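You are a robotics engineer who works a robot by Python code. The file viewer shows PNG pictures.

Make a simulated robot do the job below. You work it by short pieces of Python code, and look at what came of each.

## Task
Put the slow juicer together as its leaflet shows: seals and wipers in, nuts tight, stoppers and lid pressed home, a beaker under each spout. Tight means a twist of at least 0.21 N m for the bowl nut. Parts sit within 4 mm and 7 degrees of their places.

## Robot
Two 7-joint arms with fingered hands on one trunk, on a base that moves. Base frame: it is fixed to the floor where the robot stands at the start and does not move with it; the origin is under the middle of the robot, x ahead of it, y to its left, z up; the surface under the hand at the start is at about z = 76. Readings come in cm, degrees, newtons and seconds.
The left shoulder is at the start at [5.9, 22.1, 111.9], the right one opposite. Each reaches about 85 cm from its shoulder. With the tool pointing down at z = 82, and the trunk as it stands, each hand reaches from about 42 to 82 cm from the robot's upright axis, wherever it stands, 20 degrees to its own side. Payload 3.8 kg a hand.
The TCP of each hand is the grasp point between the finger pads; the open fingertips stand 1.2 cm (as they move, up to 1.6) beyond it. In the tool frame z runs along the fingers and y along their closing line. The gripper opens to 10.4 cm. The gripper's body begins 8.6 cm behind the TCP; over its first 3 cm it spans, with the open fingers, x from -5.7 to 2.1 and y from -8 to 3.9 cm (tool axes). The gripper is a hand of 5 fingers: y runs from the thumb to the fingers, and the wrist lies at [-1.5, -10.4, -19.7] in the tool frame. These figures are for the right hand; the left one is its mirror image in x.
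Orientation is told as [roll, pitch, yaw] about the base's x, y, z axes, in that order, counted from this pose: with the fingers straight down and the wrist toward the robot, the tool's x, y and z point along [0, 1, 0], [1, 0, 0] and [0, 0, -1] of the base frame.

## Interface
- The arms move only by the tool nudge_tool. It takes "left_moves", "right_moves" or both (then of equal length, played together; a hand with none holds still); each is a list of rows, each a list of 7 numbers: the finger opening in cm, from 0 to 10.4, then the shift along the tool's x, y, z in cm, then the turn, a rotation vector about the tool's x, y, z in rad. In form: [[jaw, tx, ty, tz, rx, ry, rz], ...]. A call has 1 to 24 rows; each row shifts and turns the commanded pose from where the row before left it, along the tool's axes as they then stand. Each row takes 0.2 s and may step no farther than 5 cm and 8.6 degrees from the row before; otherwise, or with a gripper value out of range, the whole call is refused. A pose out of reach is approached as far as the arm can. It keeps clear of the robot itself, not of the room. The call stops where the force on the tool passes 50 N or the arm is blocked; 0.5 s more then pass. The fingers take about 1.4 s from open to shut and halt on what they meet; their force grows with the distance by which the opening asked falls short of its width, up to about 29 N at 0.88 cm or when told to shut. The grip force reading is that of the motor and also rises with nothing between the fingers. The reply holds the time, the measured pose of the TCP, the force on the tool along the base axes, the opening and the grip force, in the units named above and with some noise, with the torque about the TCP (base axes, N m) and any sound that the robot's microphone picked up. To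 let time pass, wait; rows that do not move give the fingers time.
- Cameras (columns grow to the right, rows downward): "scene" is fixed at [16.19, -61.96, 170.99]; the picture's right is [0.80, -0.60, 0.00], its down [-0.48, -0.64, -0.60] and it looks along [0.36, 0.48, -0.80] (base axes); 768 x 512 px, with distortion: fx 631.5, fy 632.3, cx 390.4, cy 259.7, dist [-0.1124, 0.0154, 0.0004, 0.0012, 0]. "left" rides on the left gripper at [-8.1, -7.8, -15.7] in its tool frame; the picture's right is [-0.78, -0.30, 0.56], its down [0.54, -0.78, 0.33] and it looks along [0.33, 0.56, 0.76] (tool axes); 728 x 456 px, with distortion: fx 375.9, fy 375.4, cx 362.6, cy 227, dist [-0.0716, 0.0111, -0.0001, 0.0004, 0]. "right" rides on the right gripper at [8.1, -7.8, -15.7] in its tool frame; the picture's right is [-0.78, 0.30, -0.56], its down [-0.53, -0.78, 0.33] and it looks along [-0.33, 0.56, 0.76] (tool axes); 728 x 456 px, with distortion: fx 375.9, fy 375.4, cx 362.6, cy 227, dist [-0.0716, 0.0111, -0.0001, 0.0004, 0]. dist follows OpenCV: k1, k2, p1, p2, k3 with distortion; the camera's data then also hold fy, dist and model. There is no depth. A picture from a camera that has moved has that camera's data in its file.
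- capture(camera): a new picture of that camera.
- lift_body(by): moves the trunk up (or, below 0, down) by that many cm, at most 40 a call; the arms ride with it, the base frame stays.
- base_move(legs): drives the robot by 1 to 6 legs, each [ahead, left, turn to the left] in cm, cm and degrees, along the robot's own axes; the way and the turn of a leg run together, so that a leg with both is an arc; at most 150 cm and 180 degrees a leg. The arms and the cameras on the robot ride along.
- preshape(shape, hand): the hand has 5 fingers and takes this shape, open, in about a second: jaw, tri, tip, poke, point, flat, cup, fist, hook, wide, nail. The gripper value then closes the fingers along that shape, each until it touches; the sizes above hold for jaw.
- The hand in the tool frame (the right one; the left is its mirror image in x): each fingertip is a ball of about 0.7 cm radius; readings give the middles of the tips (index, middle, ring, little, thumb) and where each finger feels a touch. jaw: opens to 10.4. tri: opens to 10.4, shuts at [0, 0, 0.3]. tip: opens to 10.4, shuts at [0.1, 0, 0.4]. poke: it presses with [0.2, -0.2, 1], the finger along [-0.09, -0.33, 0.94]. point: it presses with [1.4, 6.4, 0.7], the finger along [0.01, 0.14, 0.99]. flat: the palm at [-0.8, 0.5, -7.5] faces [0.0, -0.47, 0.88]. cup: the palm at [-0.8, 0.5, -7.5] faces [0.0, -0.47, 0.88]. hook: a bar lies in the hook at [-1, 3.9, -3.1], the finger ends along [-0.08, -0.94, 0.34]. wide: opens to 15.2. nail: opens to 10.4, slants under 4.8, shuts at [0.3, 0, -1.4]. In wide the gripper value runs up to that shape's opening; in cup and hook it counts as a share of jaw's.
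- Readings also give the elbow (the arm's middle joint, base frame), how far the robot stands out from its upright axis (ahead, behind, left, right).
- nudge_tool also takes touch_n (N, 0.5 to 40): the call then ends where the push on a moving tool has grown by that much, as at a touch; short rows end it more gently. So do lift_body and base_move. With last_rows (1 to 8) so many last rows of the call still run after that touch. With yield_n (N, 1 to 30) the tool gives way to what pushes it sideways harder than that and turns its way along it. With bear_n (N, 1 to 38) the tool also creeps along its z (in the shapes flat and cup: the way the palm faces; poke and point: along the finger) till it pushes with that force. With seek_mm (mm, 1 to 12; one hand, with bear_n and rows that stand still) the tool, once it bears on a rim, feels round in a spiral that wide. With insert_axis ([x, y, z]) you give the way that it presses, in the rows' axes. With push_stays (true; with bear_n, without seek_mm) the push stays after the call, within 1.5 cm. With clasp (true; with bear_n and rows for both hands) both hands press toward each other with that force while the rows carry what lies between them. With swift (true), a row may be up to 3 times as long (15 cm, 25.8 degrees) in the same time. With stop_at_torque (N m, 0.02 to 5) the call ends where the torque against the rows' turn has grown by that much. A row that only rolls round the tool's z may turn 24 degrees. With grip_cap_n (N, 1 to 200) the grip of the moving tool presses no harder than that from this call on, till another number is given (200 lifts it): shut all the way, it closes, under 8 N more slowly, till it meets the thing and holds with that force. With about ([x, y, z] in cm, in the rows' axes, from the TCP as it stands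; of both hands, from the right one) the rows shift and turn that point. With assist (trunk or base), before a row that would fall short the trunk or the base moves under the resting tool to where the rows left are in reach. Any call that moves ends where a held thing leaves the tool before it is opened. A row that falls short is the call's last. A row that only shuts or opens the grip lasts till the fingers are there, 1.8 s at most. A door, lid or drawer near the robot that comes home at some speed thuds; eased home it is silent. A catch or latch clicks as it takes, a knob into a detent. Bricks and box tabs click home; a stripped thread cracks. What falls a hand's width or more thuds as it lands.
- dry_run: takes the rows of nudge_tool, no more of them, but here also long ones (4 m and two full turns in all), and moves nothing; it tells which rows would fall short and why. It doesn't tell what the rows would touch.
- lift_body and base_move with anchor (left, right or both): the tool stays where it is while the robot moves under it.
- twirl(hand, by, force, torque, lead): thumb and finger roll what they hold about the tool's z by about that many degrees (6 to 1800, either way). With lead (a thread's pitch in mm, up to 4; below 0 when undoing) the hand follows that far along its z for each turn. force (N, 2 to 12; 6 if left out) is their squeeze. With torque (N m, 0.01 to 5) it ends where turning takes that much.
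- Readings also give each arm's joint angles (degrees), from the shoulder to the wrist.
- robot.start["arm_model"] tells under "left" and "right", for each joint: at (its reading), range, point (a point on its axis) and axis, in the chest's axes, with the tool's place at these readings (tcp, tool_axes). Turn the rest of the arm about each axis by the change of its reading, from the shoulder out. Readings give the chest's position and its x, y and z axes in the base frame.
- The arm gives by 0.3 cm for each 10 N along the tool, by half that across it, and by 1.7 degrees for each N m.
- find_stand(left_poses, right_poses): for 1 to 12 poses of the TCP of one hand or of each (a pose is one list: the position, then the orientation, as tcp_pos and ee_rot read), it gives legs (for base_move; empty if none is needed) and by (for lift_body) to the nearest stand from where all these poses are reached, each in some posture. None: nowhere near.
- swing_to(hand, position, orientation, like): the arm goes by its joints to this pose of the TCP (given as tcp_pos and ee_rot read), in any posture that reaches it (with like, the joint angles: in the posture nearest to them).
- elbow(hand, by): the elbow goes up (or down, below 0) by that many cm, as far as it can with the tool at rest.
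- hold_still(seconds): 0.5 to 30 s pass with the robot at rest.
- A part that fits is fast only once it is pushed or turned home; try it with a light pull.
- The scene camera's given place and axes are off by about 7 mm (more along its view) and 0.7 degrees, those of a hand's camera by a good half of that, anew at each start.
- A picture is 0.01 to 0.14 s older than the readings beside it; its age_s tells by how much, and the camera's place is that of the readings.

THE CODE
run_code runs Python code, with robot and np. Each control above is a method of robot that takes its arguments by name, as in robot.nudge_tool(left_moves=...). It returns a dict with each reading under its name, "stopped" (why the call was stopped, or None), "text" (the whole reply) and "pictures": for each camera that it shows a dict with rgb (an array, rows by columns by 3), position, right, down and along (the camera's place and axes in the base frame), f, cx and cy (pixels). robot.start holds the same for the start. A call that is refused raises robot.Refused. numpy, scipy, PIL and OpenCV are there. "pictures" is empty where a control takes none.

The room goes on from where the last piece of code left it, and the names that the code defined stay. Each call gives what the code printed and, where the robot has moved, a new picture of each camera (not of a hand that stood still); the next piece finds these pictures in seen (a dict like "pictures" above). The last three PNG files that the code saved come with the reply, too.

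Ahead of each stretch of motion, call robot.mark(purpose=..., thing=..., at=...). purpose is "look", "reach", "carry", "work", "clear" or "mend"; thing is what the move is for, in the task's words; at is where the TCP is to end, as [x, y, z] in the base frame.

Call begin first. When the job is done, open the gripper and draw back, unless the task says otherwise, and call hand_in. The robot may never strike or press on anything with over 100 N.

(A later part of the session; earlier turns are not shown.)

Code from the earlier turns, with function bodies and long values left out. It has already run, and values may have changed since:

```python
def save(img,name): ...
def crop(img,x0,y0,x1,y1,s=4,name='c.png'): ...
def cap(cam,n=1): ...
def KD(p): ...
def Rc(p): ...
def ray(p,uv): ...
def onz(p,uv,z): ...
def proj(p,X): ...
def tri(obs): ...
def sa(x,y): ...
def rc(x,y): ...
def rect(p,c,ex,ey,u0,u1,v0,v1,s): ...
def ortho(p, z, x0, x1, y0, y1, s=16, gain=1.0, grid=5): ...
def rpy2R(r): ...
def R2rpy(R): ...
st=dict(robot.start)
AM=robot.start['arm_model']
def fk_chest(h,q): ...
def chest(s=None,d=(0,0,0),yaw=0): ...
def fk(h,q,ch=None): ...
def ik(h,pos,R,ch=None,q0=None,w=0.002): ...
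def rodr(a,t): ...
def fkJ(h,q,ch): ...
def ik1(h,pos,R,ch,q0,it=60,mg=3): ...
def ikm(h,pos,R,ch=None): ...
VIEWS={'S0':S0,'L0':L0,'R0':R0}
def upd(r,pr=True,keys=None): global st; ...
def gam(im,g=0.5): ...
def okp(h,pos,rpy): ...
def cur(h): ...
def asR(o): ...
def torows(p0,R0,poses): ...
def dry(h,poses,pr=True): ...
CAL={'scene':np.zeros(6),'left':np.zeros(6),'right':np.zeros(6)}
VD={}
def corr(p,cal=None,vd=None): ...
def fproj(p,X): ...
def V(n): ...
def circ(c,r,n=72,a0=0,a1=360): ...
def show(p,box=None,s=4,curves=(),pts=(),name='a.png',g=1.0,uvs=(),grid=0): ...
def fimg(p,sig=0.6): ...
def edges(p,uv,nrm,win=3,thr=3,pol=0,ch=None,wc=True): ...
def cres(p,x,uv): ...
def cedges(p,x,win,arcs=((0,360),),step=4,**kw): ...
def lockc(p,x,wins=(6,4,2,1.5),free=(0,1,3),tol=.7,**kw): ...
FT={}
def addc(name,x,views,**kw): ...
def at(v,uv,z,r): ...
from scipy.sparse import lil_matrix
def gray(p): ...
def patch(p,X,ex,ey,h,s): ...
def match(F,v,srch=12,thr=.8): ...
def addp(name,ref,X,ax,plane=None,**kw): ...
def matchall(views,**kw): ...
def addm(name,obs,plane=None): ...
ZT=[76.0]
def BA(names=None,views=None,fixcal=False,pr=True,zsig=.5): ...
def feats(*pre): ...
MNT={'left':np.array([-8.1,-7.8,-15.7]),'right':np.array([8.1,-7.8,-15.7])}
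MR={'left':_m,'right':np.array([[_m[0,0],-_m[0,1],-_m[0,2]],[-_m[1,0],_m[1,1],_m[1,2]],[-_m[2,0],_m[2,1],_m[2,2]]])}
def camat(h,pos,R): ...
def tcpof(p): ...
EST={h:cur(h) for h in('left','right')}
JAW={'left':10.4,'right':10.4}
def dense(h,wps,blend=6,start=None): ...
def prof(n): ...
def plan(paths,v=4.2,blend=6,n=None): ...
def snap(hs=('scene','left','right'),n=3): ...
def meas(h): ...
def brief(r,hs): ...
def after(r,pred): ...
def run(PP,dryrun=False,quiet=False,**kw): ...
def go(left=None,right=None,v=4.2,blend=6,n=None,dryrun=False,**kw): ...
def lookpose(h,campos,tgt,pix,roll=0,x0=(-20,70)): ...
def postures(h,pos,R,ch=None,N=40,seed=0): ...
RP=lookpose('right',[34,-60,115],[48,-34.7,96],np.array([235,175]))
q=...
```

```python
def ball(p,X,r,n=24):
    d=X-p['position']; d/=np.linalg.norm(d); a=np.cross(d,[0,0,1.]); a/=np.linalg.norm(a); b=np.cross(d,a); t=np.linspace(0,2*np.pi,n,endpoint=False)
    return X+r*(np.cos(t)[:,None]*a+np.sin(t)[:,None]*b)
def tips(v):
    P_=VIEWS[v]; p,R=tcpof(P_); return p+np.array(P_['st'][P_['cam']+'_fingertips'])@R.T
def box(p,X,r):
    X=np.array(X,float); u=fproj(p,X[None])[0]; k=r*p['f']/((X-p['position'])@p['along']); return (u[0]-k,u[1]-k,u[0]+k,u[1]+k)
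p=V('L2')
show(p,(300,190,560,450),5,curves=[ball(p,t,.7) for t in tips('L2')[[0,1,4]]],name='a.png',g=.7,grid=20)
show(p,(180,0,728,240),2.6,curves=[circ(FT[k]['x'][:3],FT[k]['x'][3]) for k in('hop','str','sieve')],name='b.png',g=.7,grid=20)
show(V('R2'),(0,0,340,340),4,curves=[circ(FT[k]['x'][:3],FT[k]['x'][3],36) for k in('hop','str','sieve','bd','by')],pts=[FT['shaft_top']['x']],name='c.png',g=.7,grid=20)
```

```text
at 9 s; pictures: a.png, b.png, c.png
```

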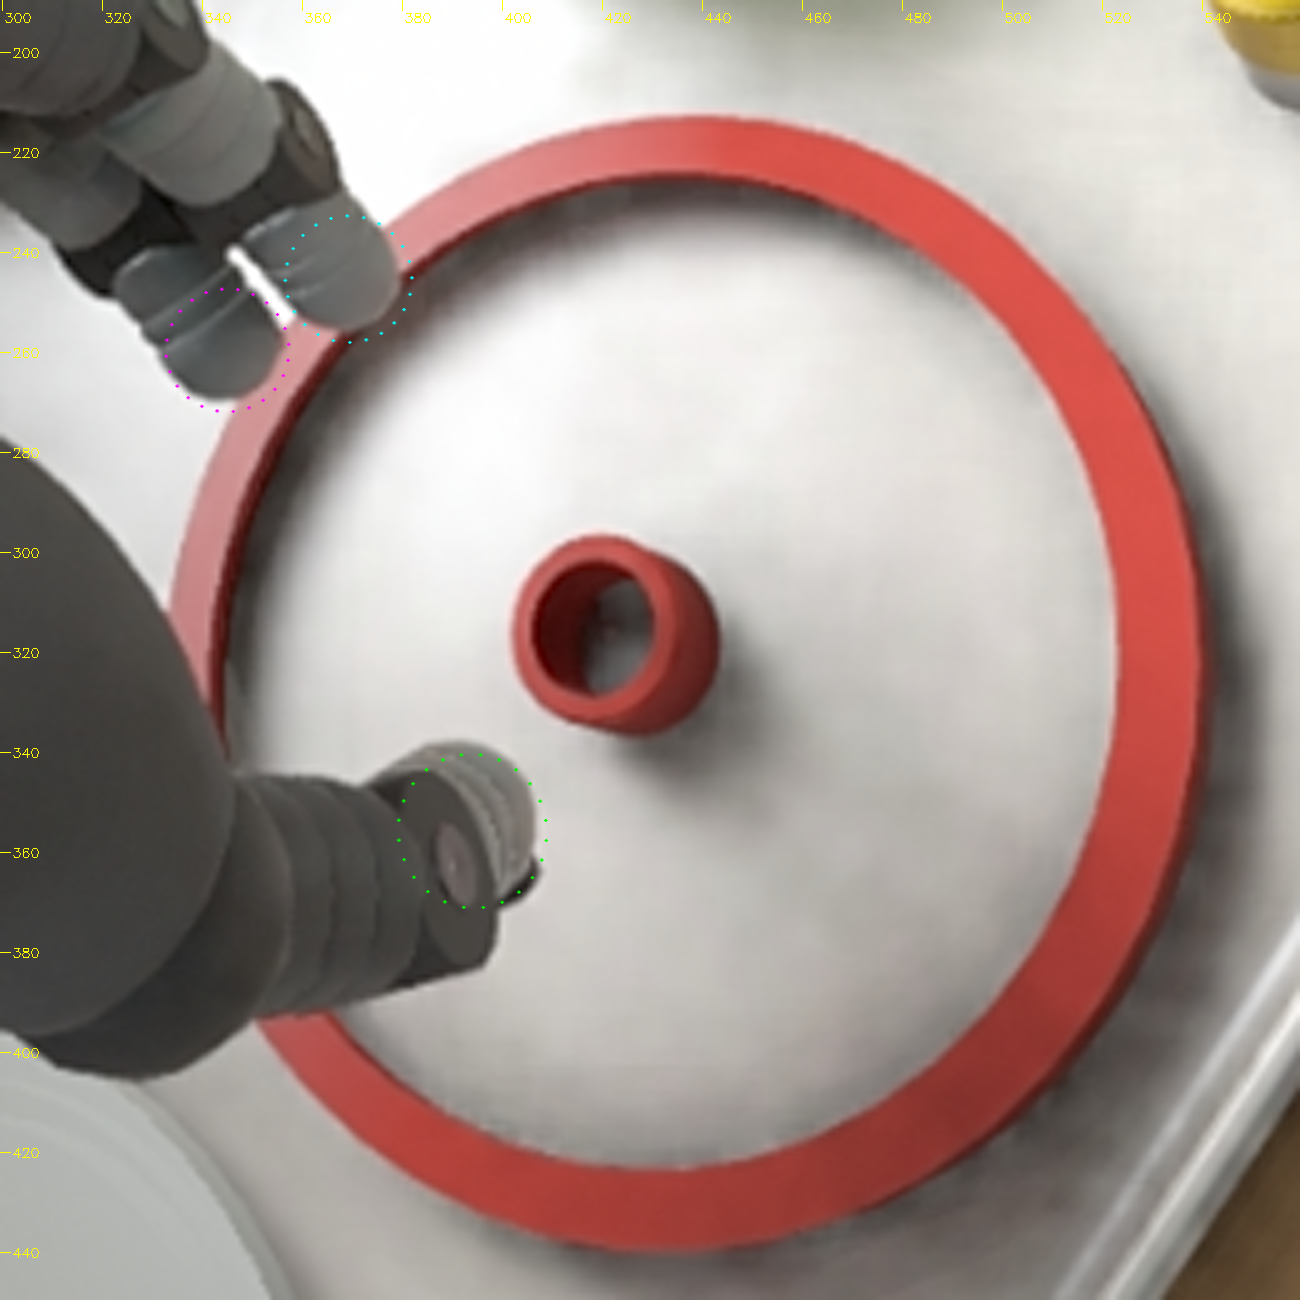

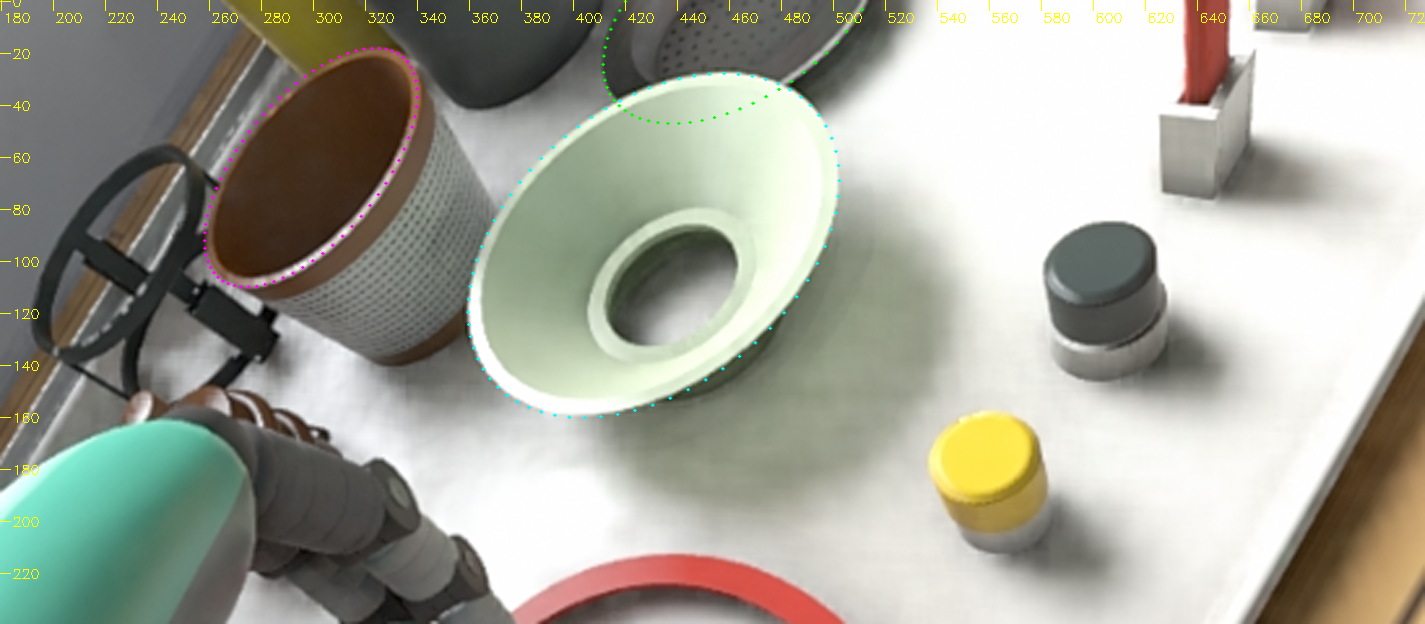

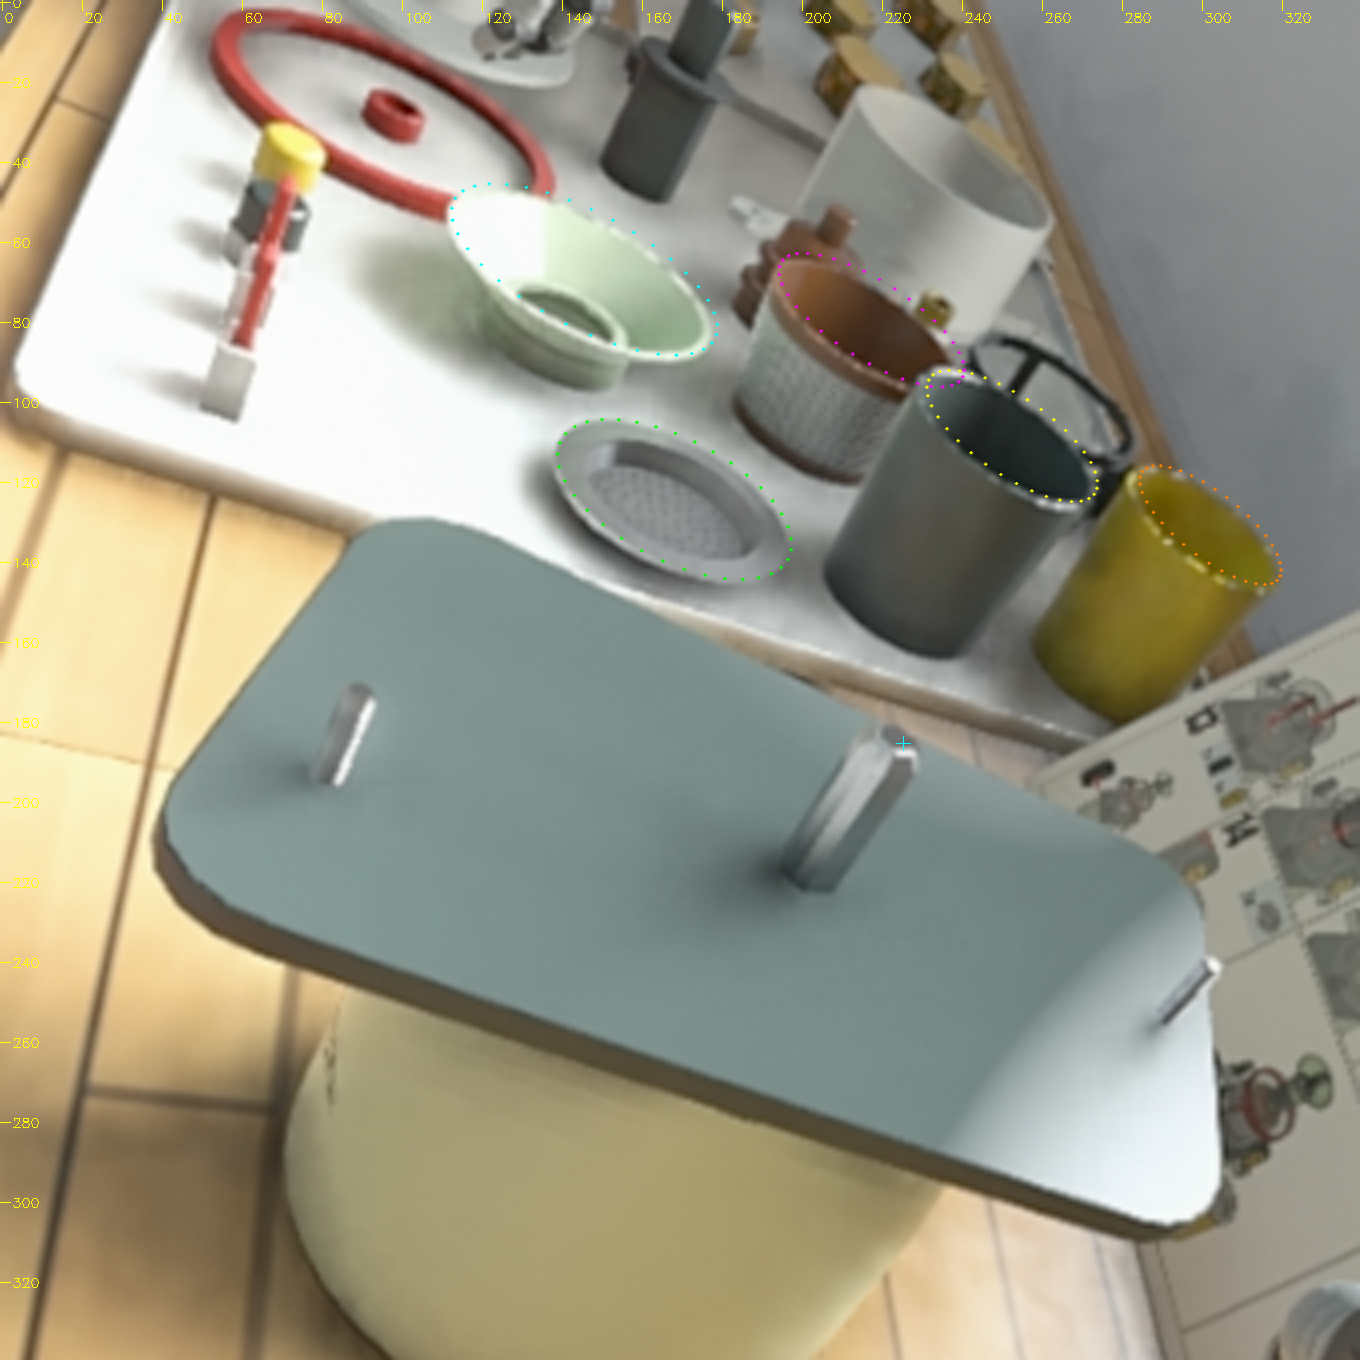

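```python
import inspect
TOOLOBS=[]   # (cam, tool point, pixel, sigma)
def toolcam(h,cal=None):
    q={k:v for k,v in VIEWS['L1' if h=='left' else 'R1'].items() if k not in('name','_f','_g')}; q['position']=MNT[h]; q['right'],q['down'],q['along']=MR[h]; return corr(q,cal,np.zeros(6))
def BA(names=None,views=None,fixcal=False,pr=True,zsig=.5):
    names=[k for k in (names or FT) if len([v for v in FT[k]['obs'] if views is None or v in views])>=(1 if FT[k]['type']=='c' or FT[k].get('prior') is not None else 2)]
    vs=sorted({v for k in names for v in FT[k]['obs'] if views is None or v in views}); hv=[v for v in vs if VIEWS[v]['cam']!='scene']
    x0=[];ix={}
    def add(k,v): ix[k]=slice(len(x0),len(x0)+len(v)); x0.extend(v)
    for c_ in CAL: add(c_,CAL[c_])
    for v in hv: add('v'+v,VD.get(v,np.zeros(6)))
    add('zt',ZT)
    for k in names:
        add('f'+k,FT[k]['x'])
        if FT[k]['type']=='c':
            for v in FT[k]['obs']:
                if v in vs: add('r'+k+v,[0.])
    x0=np.array(x0,float); byv={v:[k for k in names if v in FT[k]['obs']] for v in vs}
    cal0={k:v.copy() for k,v in CAL.items()}
    def res(x,struct=False):
        out=[];S=[]
        def put(r,keys,tag=None): out.append(np.ravel(r)); S.append((keys,tag))
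        for c_ in CAL:
            if fixcal: put((x[ix[c_]]-cal0[c_])*1e3,[c_])
            else: put(x[ix[c_]]/(np.array([.4,.4,.8,.45,.45,.45]) if c_=='scene' else np.array([.25,.25,.35,.25,.25,.25])),[c_])
        for h,T_,uv,sg in TOOLOBS: put((fproj(toolcam(h,x[ix[h]]),np.array([T_]))[0]-uv)/sg,[h])
        for v in hv: put(x[ix['v'+v]]/(np.array([.1,.1,.1,.1,.1,.1])*VIEWS[v].get('ns',1)),['v'+v])
        put((x[ix['zt']]-76)/zsig,['zt'])
        for k in names:
            F=FT[k]
            if F.get('plane')=='table': put((x[ix['f'+k]][2]-x[ix['zt']])/.02,['f'+k,'zt'])
            if F.get('prior') is not None: put((x[ix['f'+k]]-F['prior'][0])/F['prior'][1],['f'+k])
            if F.get('axis') in names: put((x[ix['f'+k]][:2]-x[ix['f'+F['axis']]][:2])/.02,['f'+k,'f'+F['axis']])
            if F.get('level') in names: put((x[ix['f'+k]][2]-x[ix['f'+F['level']]][2])/.02,['f'+k,'f'+F['level']])
        for v in vs:
            P_=VIEWS[v]; p=corr(P_,x[ix[P_['cam']]],x[ix['v'+v]] if v in hv else np.zeros(6)); ck=[P_['cam']]+(['v'+v] if v in hv else [])
            pk=[k for k in byv[v] if FT[k]['type']=='p']
            if pk:
                U=fproj(p,np.array([x[ix['f'+k]] for k in pk]))
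                for k,u in zip(pk,U):
                    r=(u-FT[k]['obs'][v])/FT[k].get('sig',.3); n=r@r; put(r*np.sqrt(np.log1p(n/4+1e-12)*4/(n+4e-12)),ck+['f'+k],(k,v,u-FT[k]['obs'][v]))
            for k in byv[v]:
                F=FT[k]
                if F['type']=='c':
                    uv=F['obs'][v]; uv=uv[::max(1,len(uv)//20)]; y=x[ix['f'+k]]; b=x[ix['r'+k+v]]; r=cres(p,y,uv)+b
                    put(r/.3*np.sqrt(min(1,8/len(uv))),ck+['f'+k,'r'+k+v],(k,v,r)); put(b/(.8 if P_['cam']=='scene' else .4),['r'+k+v])
        return (out,S) if struct else np.concatenate(out)
    out,S=res(x0,True); M=lil_matrix((sum(map(len,out)),len(x0)),dtype=int); i=0
    for o,(keys,_) in zip(out,S):
        for k in keys: M[i:i+len(o),ix[k]]=1
        i+=len(o)
    from scipy.optimize._numdiff import approx_derivative,group_columns
    M=M.tocsr(); grp=group_columns(M); x=x0.copy(); lam=1e-3; r=res(x)
    for it in range(20):
        J=approx_derivative(res,x,method='2-point',abs_step=1e-5,sparsity=(M,grp),f0=r); Hh=(J.T@J).toarray(); g=J.T@r
        for _ in range(8):
            d=-np.linalg.solve(Hh+lam*np.eye(len(x)),g); r2=res(x+d)
            if r2@r2<r@r: break
            lam=lam*10+.1
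        imp=r@r-r2@r2
        if imp>0: x=x+d; r=r2; lam/=10
        if imp<.05: break
    sd=np.sqrt(np.diag(np.linalg.inv(Hh+1e-6*np.eye(len(x)))))
    for c_ in CAL: CAL[c_]=x[ix[c_]].copy()
    for v in hv: VD[v]=x[ix['v'+v]].copy()
    ZT[0]=x[ix['zt']][0]
    for k in names: FT[k]['x']=x[ix['f'+k]].copy(); FT[k]['sd']=sd[ix['f'+k]]
    if pr:
        print('cost',round(r@r),len(r),'zt',round(ZT[0],2),sd[ix['zt']])
        for c_ in CAL: print(c_,CAL[c_],sd[ix[c_]])
        out,S=res(x,True)
        for v in (vs if pr is True else pr):
            e=np.array([np.linalg.norm(t[2]) for _,t in S if t and t[1]==v and FT[t[0]]['type']=='p'])
            print(v,VD.get(v,''),'pts',len(e),np.round(np.median(e),2) if len(e) else '',[(t[0],round(float(np.sqrt((t[2]**2).mean())),2)) for _,t in S if t and t[1]==v and (FT[t[0]]['type']=='c' or np.linalg.norm(t[2])>1.2)])
tc=toolcam('left'); ft=np.array(VIEWS['L2']['st']['left_fingertips'])
for i,d in((0,(-2.2,-2.6)),(1,(-1.2,-2.4)),(4,(-1.8,-2.4))): TOOLOBS.append(('left',ft[i],fproj(tc,ft[[i]])[0]+d,1.2))
addc('hop',FT['hop']['x'],['L2'],pol=-1,wins=(2,1.5),thr=4)
addc('hop',FT['hop']['x'],[('R2',dict(x=FT['hop']['x']+[-.2,0,-.1,0]))],pol=-1,wins=(2,1.5),thr=4)
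addc('str',FT['str']['x'],['L2'],ch=(1,0,-1),pol=-1,wins=(2,1.5),arcs=((-110,70),))
addc('bd',FT['bd']['x'],['R2'],pol=1,wins=(2,1.5))
addc('sieve',FT['sieve']['x'],['R2'],wins=(2,1.5),thr=5,arcs=((0,190),),free=(0,1))
addc('ringo',[38.6,22,76.7,7.5],[('L2',dict(x=at('L2',(437,320),76.7,7.5),wins=(6,4,2,1.5))),('S2',dict(x=[38.7,22.3,76.7,7.5],arcs=((-50,140),),free=(0,1)))],wins=(3,2,1.5),ch=(1,-1,0),pol=-1)
addc('ringi',[38.6,22,76.7,6.5],[('L2',dict(x=at('L2',(436,318),76.7,6.5),arcs=((110,330),),wins=(5,3,1.5)))],ch=(1,-1,0),pol=1)
addc('seali',[38.6,22,77.3,.85],[('L2',dict(x=at('L2',(418.3,315),77.3,.82)))],wins=(2,1.5),ch=(1,0,0),pol=1,step=10)
FT['ringi'].update(axis='ringo',level='ringo')
def r2(x,y): return (x/4-.375,y/4-.375)
def l2(x,y): return (180+x/2.6-.3,y/2.6-.3)
def s1(x,y): return (120+x/4-.375,70+y/4-.375)
FT['shaft_top']['obs']['R2']=np.array(r2(897,738))
addm('ystop',{'L2':l2(985,455),'S1':s1(441,743),'R2':r2(293,143)})
addm('dstop',{'L2':l2(1100,262),'S1':s1(494,817)})
addm('sealtop',{'L2':(418.3,315),'S1':s1(401,583),'R2':r2(396,103)})
addm('nstud',{'R1':rc(505,1326),'R2':r2(362,694),'S2':(397.5,409.3)})
addm('fstud',{'R1':rc(918,688),'R0':rc(1128,822),'R2':r2(1213,964),'S0':sa(312,925)})
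matchall(['L2','R2','S2'],srch=8); BA(); feats()
p=V('R2'); show(p,(290,170,480,400),5,curves=[ball(p,t,.7) for t in tips('R2')[[0,1,2,4]]],name='a.png',g=.6,grid=20)
show(V('S2'),(370,320,540,440),8,pts=[FT[k]['x'] for k in('nstud','fstud','shaft_top')],name='b.png',g=.7,grid=10)
```

```text
hop L2 [46.3   8.5  80.27  5.51] (89, 89, 0.2)
hop R2 [46.12  8.05 80.17  5.48] (82, 90, 0.26)
str L2 [58.01 10.06 83.11  4.82] (30, 38, 0.28)
bd R2 [61.58 -1.9  86.2   3.95] (89, 90, 0.24)
sieve R2 [50.67 -2.26 77.45  4.82] (47, 48, 0.22)
ringo L2 [38.29 21.95 76.7   7.21] (16, 25, 0.26)
ringo S2 [38.42 22.5  76.7   7.5 ] (32, 41, 0.28)
ringi L2 [38.95 22.08 76.7   6.43] (51, 55, 0.33)
seali L2 [38.93 22.04 77.3   0.87] (36, 36, 0.11)
L2 matched 0
R2 matched 21
S2 matched 62
cost 539 1453 zt 75.73 [0.15]
scene [-0.4   0.32  1.9   0.26  0.67  0.55] [0.2  0.15 0.25 0.08 0.1  0.11]
left [-0.    0.01 -0.12 -0.09 -0.54 -0.12] [0.05 0.06 0.14 0.11 0.11 0.11]
right [-0.14  0.24 -0.19  0.36  0.43 -0.01] [0.14 0.1  0.14 0.11 0.1  0.1 ]
L0 [ 0.01 -0.06 -0.04  0.01  0.1  -0.01] pts 3 0.38 [('strhole', 0.11), ('bd', 0.23), ('by', 0.2), ('str', 0.36), ('hop', 0.21)]
L1 [-0.1  -0.    0.   -0.06  0.16 -0.03] pts 9 0.14 [('strhole', 0.09), ('bd', 0.19), ('by', 0.22), ('str', 0.28), ('hop', 0.16), ('sieve', 0.17)]
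L2 [ 0.05 -0.03  0.03  0.07 -0.36  0.02] pts 3 0.1 [('str', 0.29), ('hop', 0.34), ('ringo', 0.84), ('ringi', 0.72), ('seali', 0.11)]
R0 [-0.1   0.04 -0.04  0.04 -0.02 -0.1 ] pts 57 0.07 [('bd', 0.21)]
R1 [ 0.01  0.01  0.06 -0.02 -0.05  0.02] pts 63 0.13 []
R2 [ 0.07 -0.01 -0.03  0.04  0.14  0.08] pts 26 0.1 [('bd', 0.26), ('hop', 0.26), ('sieve', 0.23)]
S0  pts 63 0.06 []
S1  pts 59 0.06 [('bd', 0.2), ('by', 0.29), ('str', 0.29), ('hop', 0.14), ('sieve', 0.32)]
S2  pts 63 0.06 [('ringo', 0.28)]
strhole [58.25 10.19 76.74  1.33] [0.11 0.09 0.2  0.03] ['L0', 'L1']
bd [61.87 -1.31 86.31  4.15] [0.09 0.08 0.13 0.02] ['L0', 'L1', 'R0', 'S1', 'R2']
by [72.74 -1.25 86.38  4.1 ] [0.11 0.09 0.14 0.03] ['L0', 'L1', 'S1']
str [58.21 10.14 83.3   4.73] [0.09 0.08 0.14 0.03] ['L0', 'L1', 'S1', 'L2']
hop [46.31  8.61 80.34  5.49] [0.09 0.08 0.14 0.02] ['L0', 'L1', 'S1', 'L2', 'R2']
sieve [50.86 -1.82 77.58  4.79] [0.09 0.08 0.14 0.03] ['L1', 'S1', 'R2']
shaft_top [ 47.89 -34.4   94.36] [0.1  0.11 0.14] ['R0', 'R1', 'S0', 'R2']
aug_top [57.63 20.05 83.82] [0.15 0.18 0.32] ['L0', 'L1', 'S1']
ringo [38.35 21.99 77.3   7.11] [0.1  0.1  0.17 0.05] ['L2', 'S2']
ringi [38.54 22.   77.4   6.1 ] [0.1  0.1  0.17 0.04] ['L2']
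seali [38.82 22.06 77.61  0.86] [449.69 132.22 881.18  34.53] ['L2']
ystop [35.26 11.02 79.3 ] [0.1  0.1  0.16] ['L2', 'S1', 'R2']
dstop [35.31  6.06 79.17] [0.1  0.11 0.17] ['L2', 'S1']
sealtop [38.68 22.01 77.85] [0.11 0.11 0.18] ['L2', 'S1', 'R2']
nstud [ 37.89 -34.82  92.09] [0.1  0.12 0.14] ['R1', 'R2', 'S2']
fstud [ 57.49 -37.04  92.07] [0.11 0.11 0.15] ['R1', 'R0', 'R2', 'S0']
at 9 s; pictures: a.png, b.png
```

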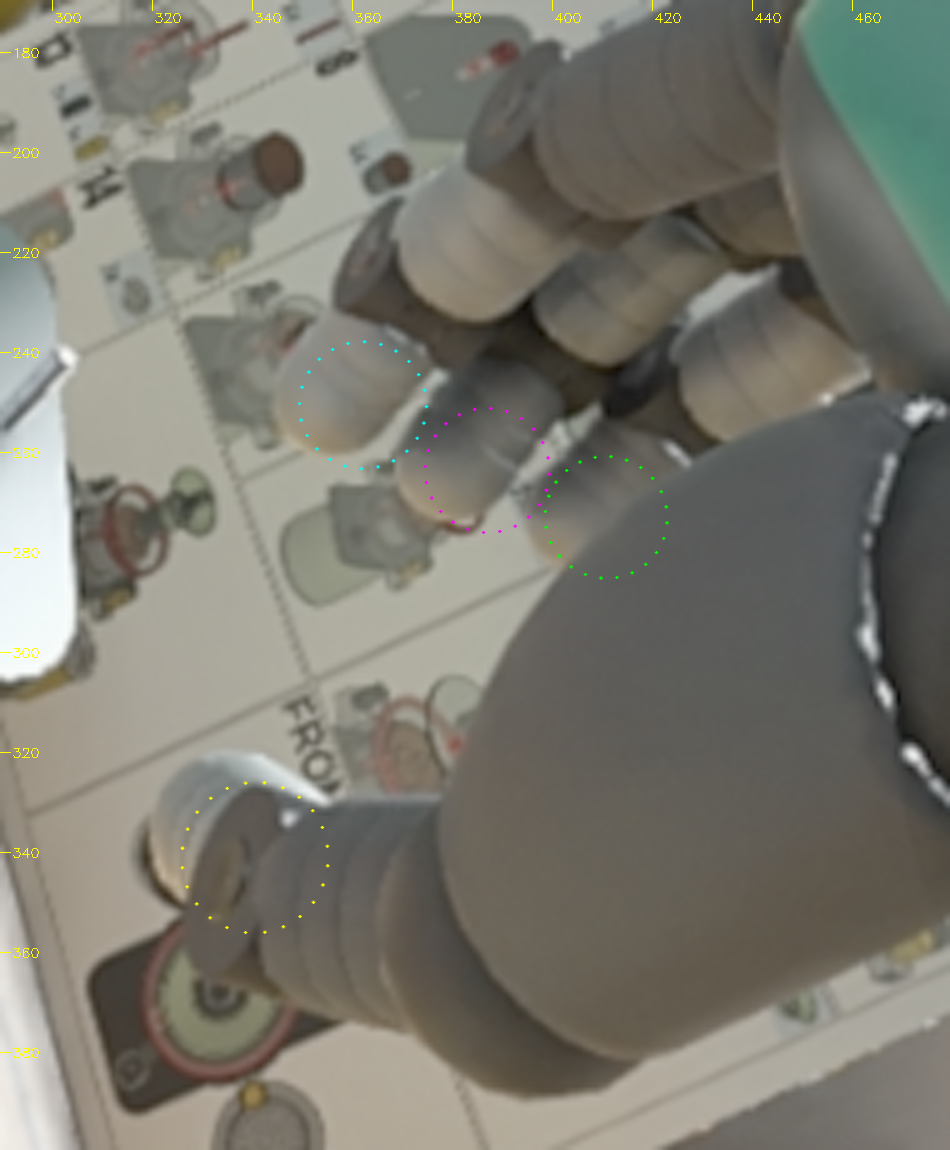

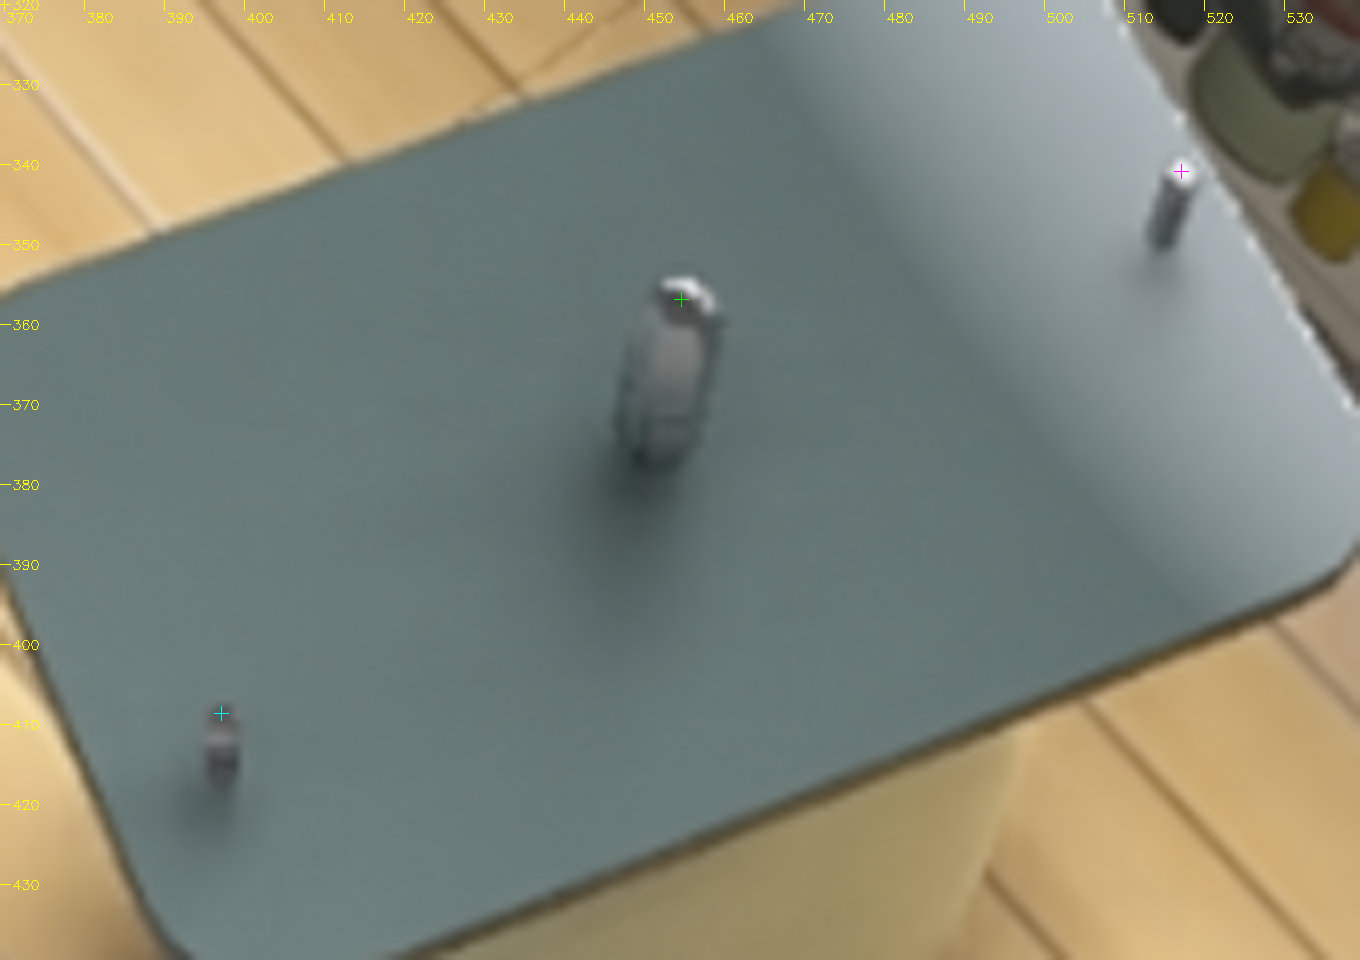

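```python
tc=toolcam('right'); ft=np.array(VIEWS['R2']['st']['right_fingertips'])
for i,d in((0,(-4.8,-2.8)),(1,(-5.5,-2.2)),(4,(-6,-6))): TOOLOBS.append(('right',ft[i],fproj(tc,ft[[i]])[0]+d,1.4))
def c3(v,uvs,z):
    Q=onz(V(v),uvs,z); s=np.linalg.lstsq(np.c_[2*Q[:,:2],np.ones(len(Q))],(Q[:,:2]**2).sum(1),rcond=None)[0]; return [s[0],s[1],z,np.sqrt(s[2]+s[0]**2+s[1]**2)]
for k in('ringo','ringi'): FT.pop(k)
xo=c3('L2',[(440,212.5),(539.5,320),(434,439),(333,312)],77); xi=c3('L2',[(437,224),(523,316),(432,423),(342,322)],77); print(xo,xi)
addc('ringo',xo,['L2'],wins=(2,1.5),ch=(1,0,0),thr=4)
addc('ringi',xi,['L2'],wins=(2,1.5),ch=(1,0,0),thr=4)
addc('ringo',xo,[('S2',dict(x=[38.5,22.3,77,7.4],arcs=((-40,140),)))],wins=(3,2,1.5),ch=(0,1,0),pol=1)
FT['ringi'].update(axis='ringo',level='ringo'); FT['seali'].update(axis='sealtop',level='sealtop')
BA(); feats()
show(V('L2'),(300,190,560,450),5,uvs=[FT[k]['obs']['L2'] for k in('ringo','ringi','seali')],curves=[circ(FT['sealtop']['x'],1.25,24),circ(FT['sealtop']['x']-[0,0,1.4],1.25,24)],name='a.png',g=.7,grid=20)
show(V('R2'),(40,0,150,70),12,curves=[circ(FT['ringo']['x'][:3],FT['ringo']['x'][3]),circ(FT['sealtop']['x'],1.25,24),circ(FT['sealtop']['x']-[0,0,1.4],1.25,24)],name='b.png',g=.7)
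```

```text
[np.float64(39.00260815331798), np.float64(22.124201672748708), 77, np.float64(7.302943729564982)] [np.float64(38.960729068271206), np.float64(22.09953541859851), 77, np.float64(6.410948760640038)]
ringo L2 [38.96 22.12 77.    7.29] (63, 75, 0.33)
ringi L2 [38.96 22.13 77.    6.43] (71, 81, 0.27)
ringo S2 [38.81 22.53 77.    7.14] (35, 39, 0.11)
cost 237 1468 zt 75.77 [0.13]
scene [-0.33  0.2   1.42  0.13  0.67  0.51] [0.19 0.14 0.18 0.08 0.1  0.1 ]
left [-0.15 -0.03 -0.25 -0.13 -0.12 -0.24] [0.05 0.06 0.12 0.11 0.11 0.1 ]
right [ 0.13  0.36 -0.4   0.3   0.45 -0.1 ] [0.05 0.06 0.12 0.11 0.1  0.09]
L0 [ 0.   -0.04  0.02  0.05  0.03  0.03] pts 3 0.12 [('strhole', 0.11), ('bd', 0.22), ('by', 0.2), ('str', 0.34), ('hop', 0.19)]
L1 [-0.08 -0.02  0.01 -0.03  0.07  0.01] pts 9 0.09 [('strhole', 0.1), ('bd', 0.17), ('by', 0.19), ('str', 0.26), ('hop', 0.14), ('sieve', 0.15)]
L2 [ 0.03 -0.03 -0.07 -0.   -0.13 -0.08] pts 3 0.21 [('str', 0.4), ('hop', 0.21), ('seali', 0.11), ('ringo', 0.22), ('ringi', 0.22)]
R0 [-0.11  0.    0.02  0.04  0.   -0.1 ] pts 57 0.08 [('bd', 0.21)]
R1 [ 0.02 -0.02  0.12 -0.01 -0.03  0.01] pts 63 0.13 []
R2 [ 0.02 -0.05 -0.13  0.06  0.06  0.09] pts 26 0.11 [('bd', 0.25), ('hop', 0.26), ('sieve', 0.22)]
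S0  pts 63 0.06 []
S1  pts 59 0.06 [('bd', 0.19), ('by', 0.29), ('str', 0.3), ('hop', 0.13), ('sieve', 0.31)]
S2  pts 63 0.05 [('ringo', 0.12)]
strhole [58.2  10.03 76.67  1.34] [0.1  0.08 0.2  0.03] ['L0', 'L1']
bd [61.84 -1.46 86.33  4.17] [0.09 0.07 0.12 0.02] ['L0', 'L1', 'R0', 'S1', 'R2']
by [72.75 -1.41 86.4   4.12] [0.11 0.08 0.12 0.03] ['L0', 'L1', 'S1']
str [58.19 10.03 83.22  4.76] [0.09 0.08 0.13 0.03] ['L0', 'L1', 'S1', 'L2']
hop [46.22  8.48 80.34  5.52] [0.08 0.07 0.13 0.02] ['L0', 'L1', 'S1', 'L2', 'R2']
sieve [50.77 -2.02 77.6   4.81] [0.08 0.07 0.13 0.03] ['L1', 'S1', 'R2']
shaft_top [ 47.83 -34.68  94.49] [0.08 0.07 0.11] ['R0', 'R1', 'S0', 'R2']
aug_top [57.59 19.95 83.77] [0.15 0.17 0.32] ['L0', 'L1', 'S1']
seali [38.57 21.99 77.76  0.86] [0.1  0.09 0.18 0.03] ['L2']
ystop [35.13 10.86 79.29] [0.09 0.09 0.15] ['L2', 'S1', 'R2']
dstop [35.16  5.86 79.22] [0.09 0.1  0.16] ['L2', 'S1']
sealtop [38.57 21.99 77.76] [0.1  0.1  0.18] ['L2', 'S1', 'R2']
nstud [ 37.8  -35.11  92.22] [0.09 0.08 0.12] ['R1', 'R2', 'S2']
fstud [ 57.46 -37.32  92.21] [0.1  0.08 0.12] ['R1', 'R0', 'R2', 'S0']
ringo [38.57 22.01 77.41  7.19] [0.1  0.09 0.17 0.05] ['L2', 'S2']
ringi [38.57 22.01 77.41  6.34] [0.1  0.09 0.17 0.05] ['L2']
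at 9 s; pictures: a.png, b.png
```

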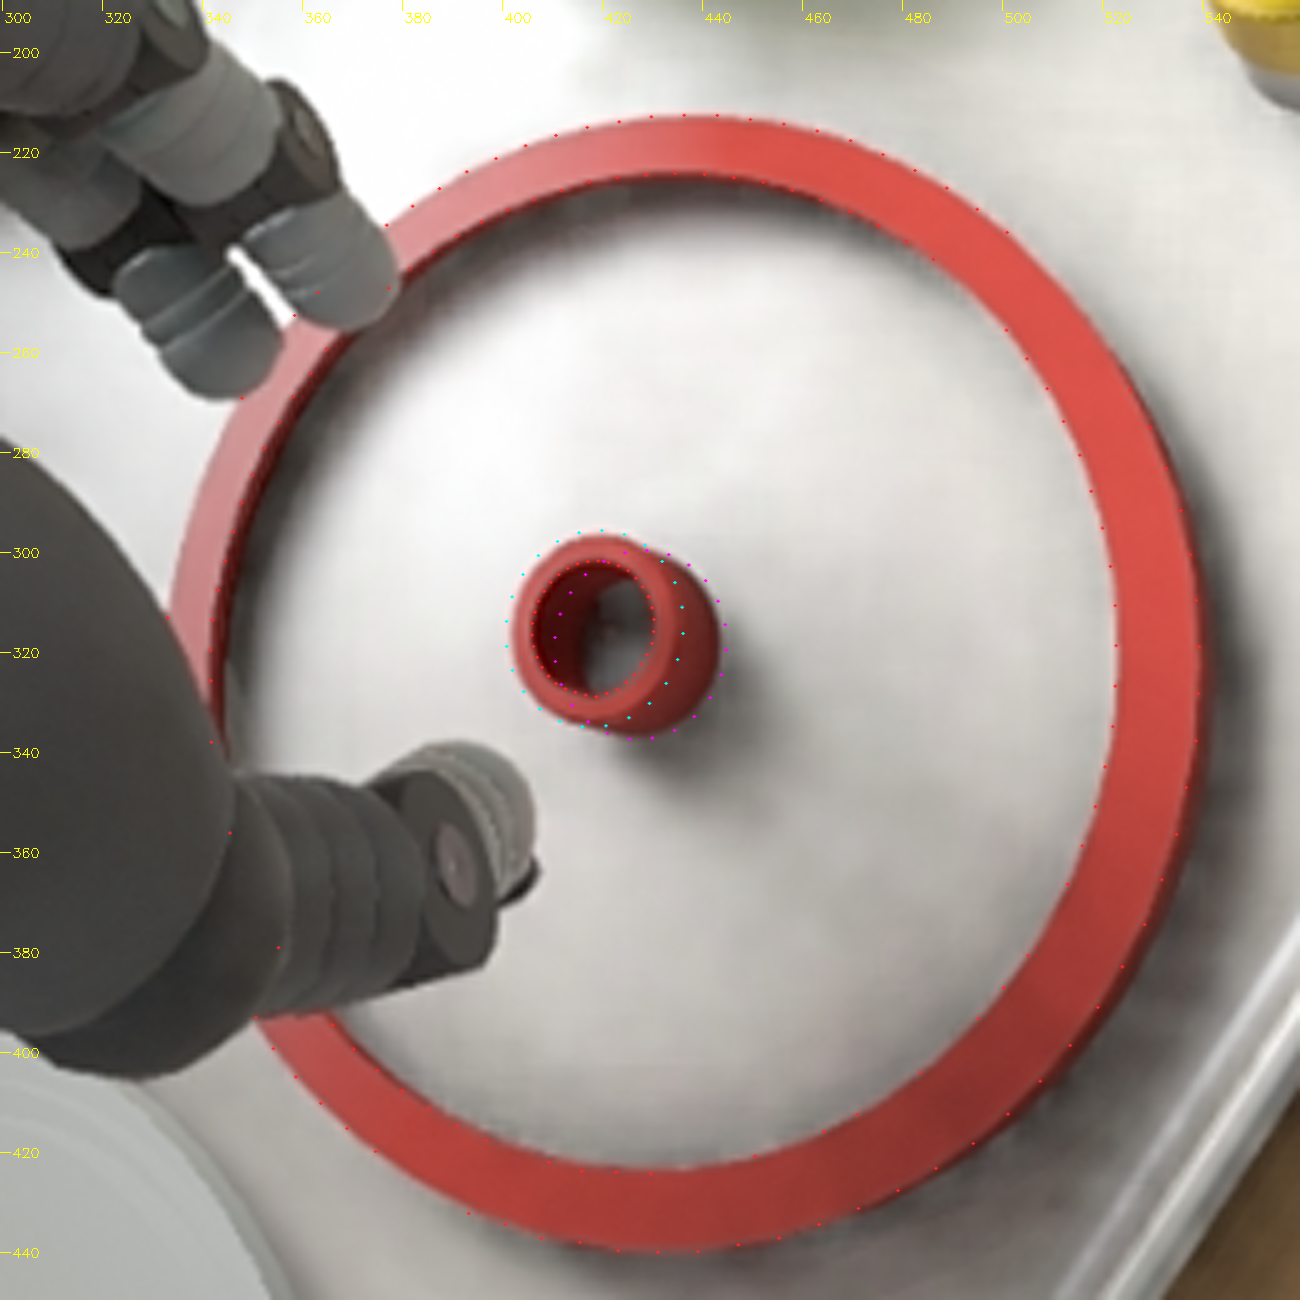

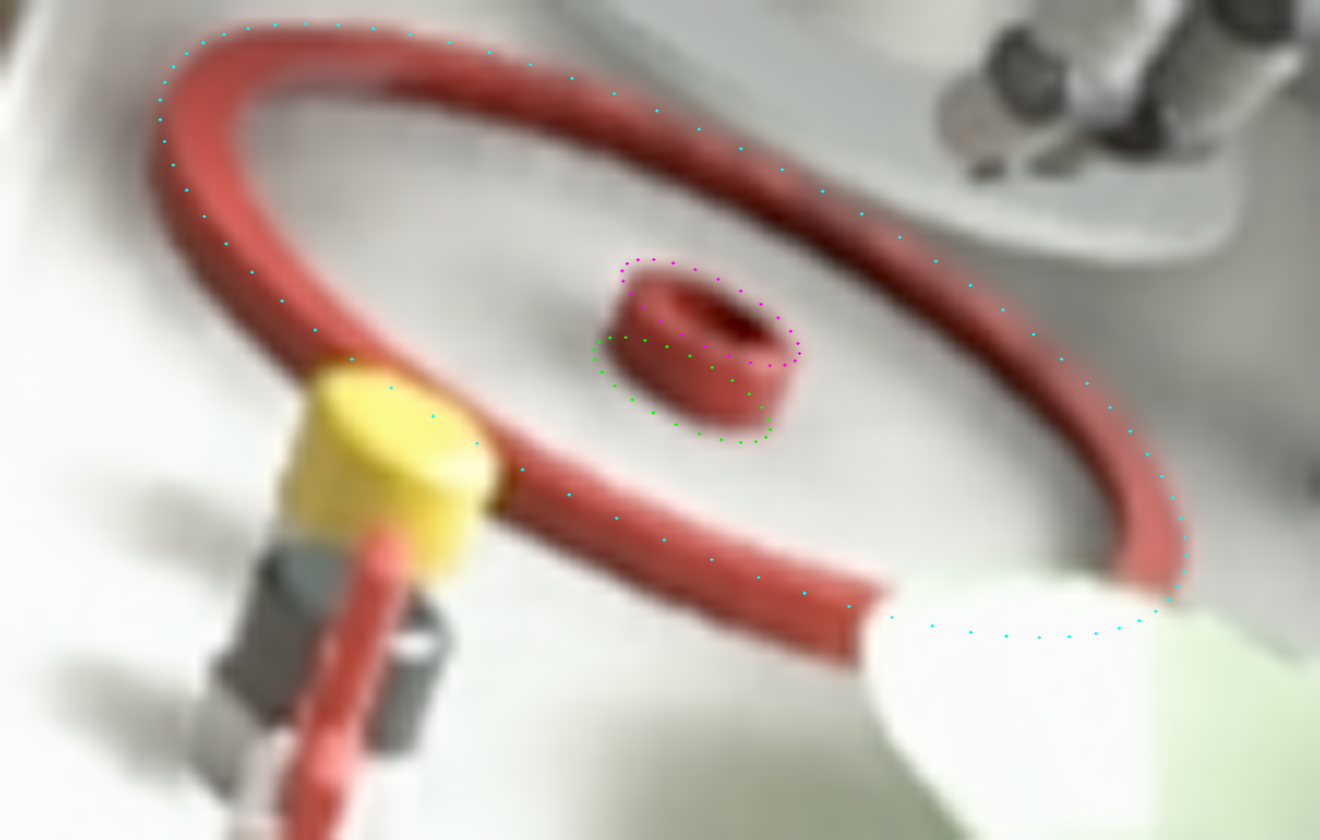

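```python
FT['ringo']['obs'].pop('S2',None) if False else None
def sync(h,v):
    "take the vision-refined TCP pose of view v as the estimate"
    p,R=tcpof(dict(VIEWS[v])); 
    q=corr(VIEWS[v],np.zeros(6)); R=Rc(q).T@MR[h]; p=q['position']-R@MNT[h]
    print('sync',h,EST[h][0],R2rpy(EST[h][1]),'->',p,R2rpy(R)); return p,R
def grip(h,j=0,cap_=None,**kw):
    if cap_: kw['grip_cap_n']=cap_
    r=robot.nudge_tool(**{h+'_moves':[[j,0,0,0,0,0,0]]},**kw); JAW[h]=j; after(r,{h:EST[h]}); brief(r,[h]); print(r[h+'_fingertips']); return r
sync('left','L2')
tg=np.array([38.57,21.99,77.72])-asR(-30)@[.05,.05,0]
robot.mark(purpose='reach',thing='shaft seal',at=tg.tolist())
r=go(left=[(tg,-30,3.8)],v=2.2)
r=grip('left',0,12)
snap(('left',))
```

```text
sync left [38.58 21.87 83.94] [ -0.1   -0.06 -29.94] -> [38.51 21.85 83.8 ] [ -0.23  -0.26 -29.74]
left tcp [38.52, 21.98, 77.82] [0.1, -0.1, -29.9] F [0.3, -0.2, 0.2] T [-0.04, 0.01, -0.02] open 3.92 grip 0.0 q [-18.4, 39.8, 21.5, 130.2, 57.8, -69.3, -18.7] est [38.5  21.98 77.75] [  0.03  -0.03 -29.95]
  > left joints allow a turn about the tool's z of: [190.0, -130.0]
  > stops so far: 1
left tcp [38.54, 21.97, 77.85] [0.1, -0.1, -30.0] F [0.3, 0.5, -0.5] T [0.0, 0.02, 0.01] open 1.97 grip 8.3 q [-18.4, 39.9, 21.5, 130.3, 57.8, -69.3, -18.7] est [38.51 21.99 77.78] [  0.06  -0.05 -29.94]
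  > left_mean force: [0.19, -0.19, 0.21]
  > left_touch: [[-0.77, 1.01, 0.43], [0.61, 0.85, 0.39], -, -, [-0.11, -1.36, 0.19]]
  > right_mean force: [-0.05, 0.09, -0.09]
  > left joints allow a turn about the tool's z of: [190.0, -130.0]
  > stops so far: 1
[[-0.83, 1.46, 0.42], [0.81, 1.23, 0.38], [2.61, -0.67, -5.68], [3.56, -0.83, -6.33], [0.0, -1.71, 0.17]]
views ['L3']
at 12 s; pictures: scene, left
```

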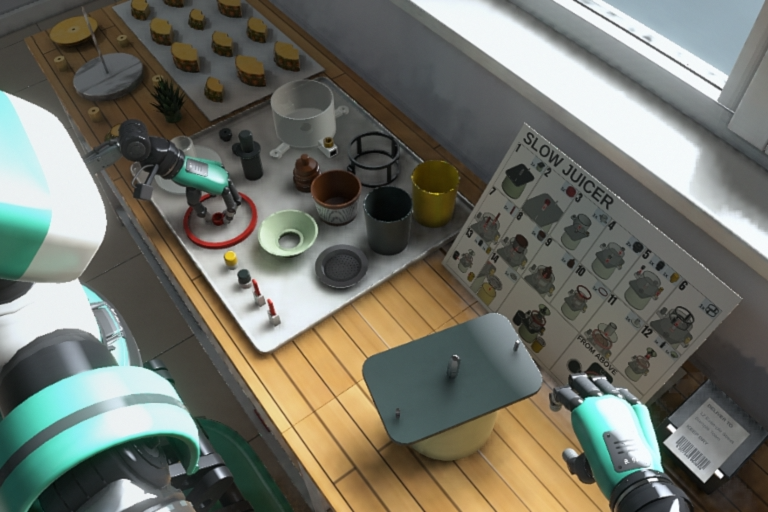

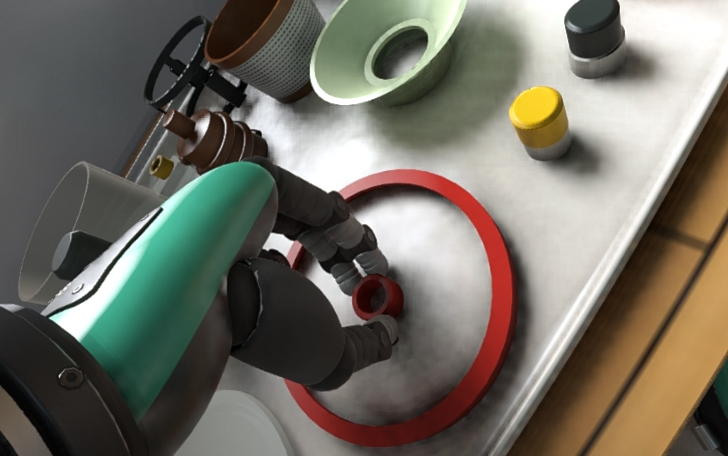

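```python
def tv(v):
    "the hand view v in its tool frame, with z flipped (x,-y,-z) so that level circles can be fitted"
    P_=VIEWS[v]; q=toolcam(P_['cam']); o=dict(P_); Fm=np.array([1,-1,-1.])
    for k in('position','right','down','along'): o[k]=q[k]*Fm
    return o
x,uv,q=lockc(tv('L3'),list(onz(tv('L3'),(372,295),0.))+[.86],wins=(3,2,1.5),ch=(1,0,0),pol=1,step=10); print(x,q)
show(tv('L3'),(330,240,430,350),8,uvs=[uv],curves=[circ(x[:3]-[0,0,1.25],1.18,24)],name='a.png',g=.7)
SH=FT['shaft_top']['x'].copy()
tg=np.r_[SH[:2],96.9]
wp=[((38.5,21,88),-30),((44,0,99),-40),((47,-28,100),-42),(tg,-42)]
go(left=wp,dryrun=True)
robot.mark(purpose='carry',thing='shaft seal',at=[47.8,-34.7,90.7])
r=go(left=wp); snap()
```

```text
[-0.07  0.09 -0.    0.87] (36, 36, 0.15)
19 rows; every row is in reach
left tcp [47.7, -34.55, 96.68] [0.0, 0.2, -42.1] F [-0.1, 0.1, -0.1] T [0.03, -0.06, 0.01] open 1.61 grip 11.8 q [96.5, -10.9, -78.5, 73.1, 58.9, -72.7, 42.4] est [ 47.78 -34.65  96.84] [ -0.     0.08 -42.01]
  > left_touch: [[-0.8, 1.06, 0.42], [0.66, 0.92, 0.36], -, -, [-0.12, -1.22, 0.26]]
  > left joints allow a turn about the tool's z of: [70.0, -40.0]
  > stops so far: 1
views ['S4', 'L4', 'R4']
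at 16 s; pictures: scene, left, a.png
```

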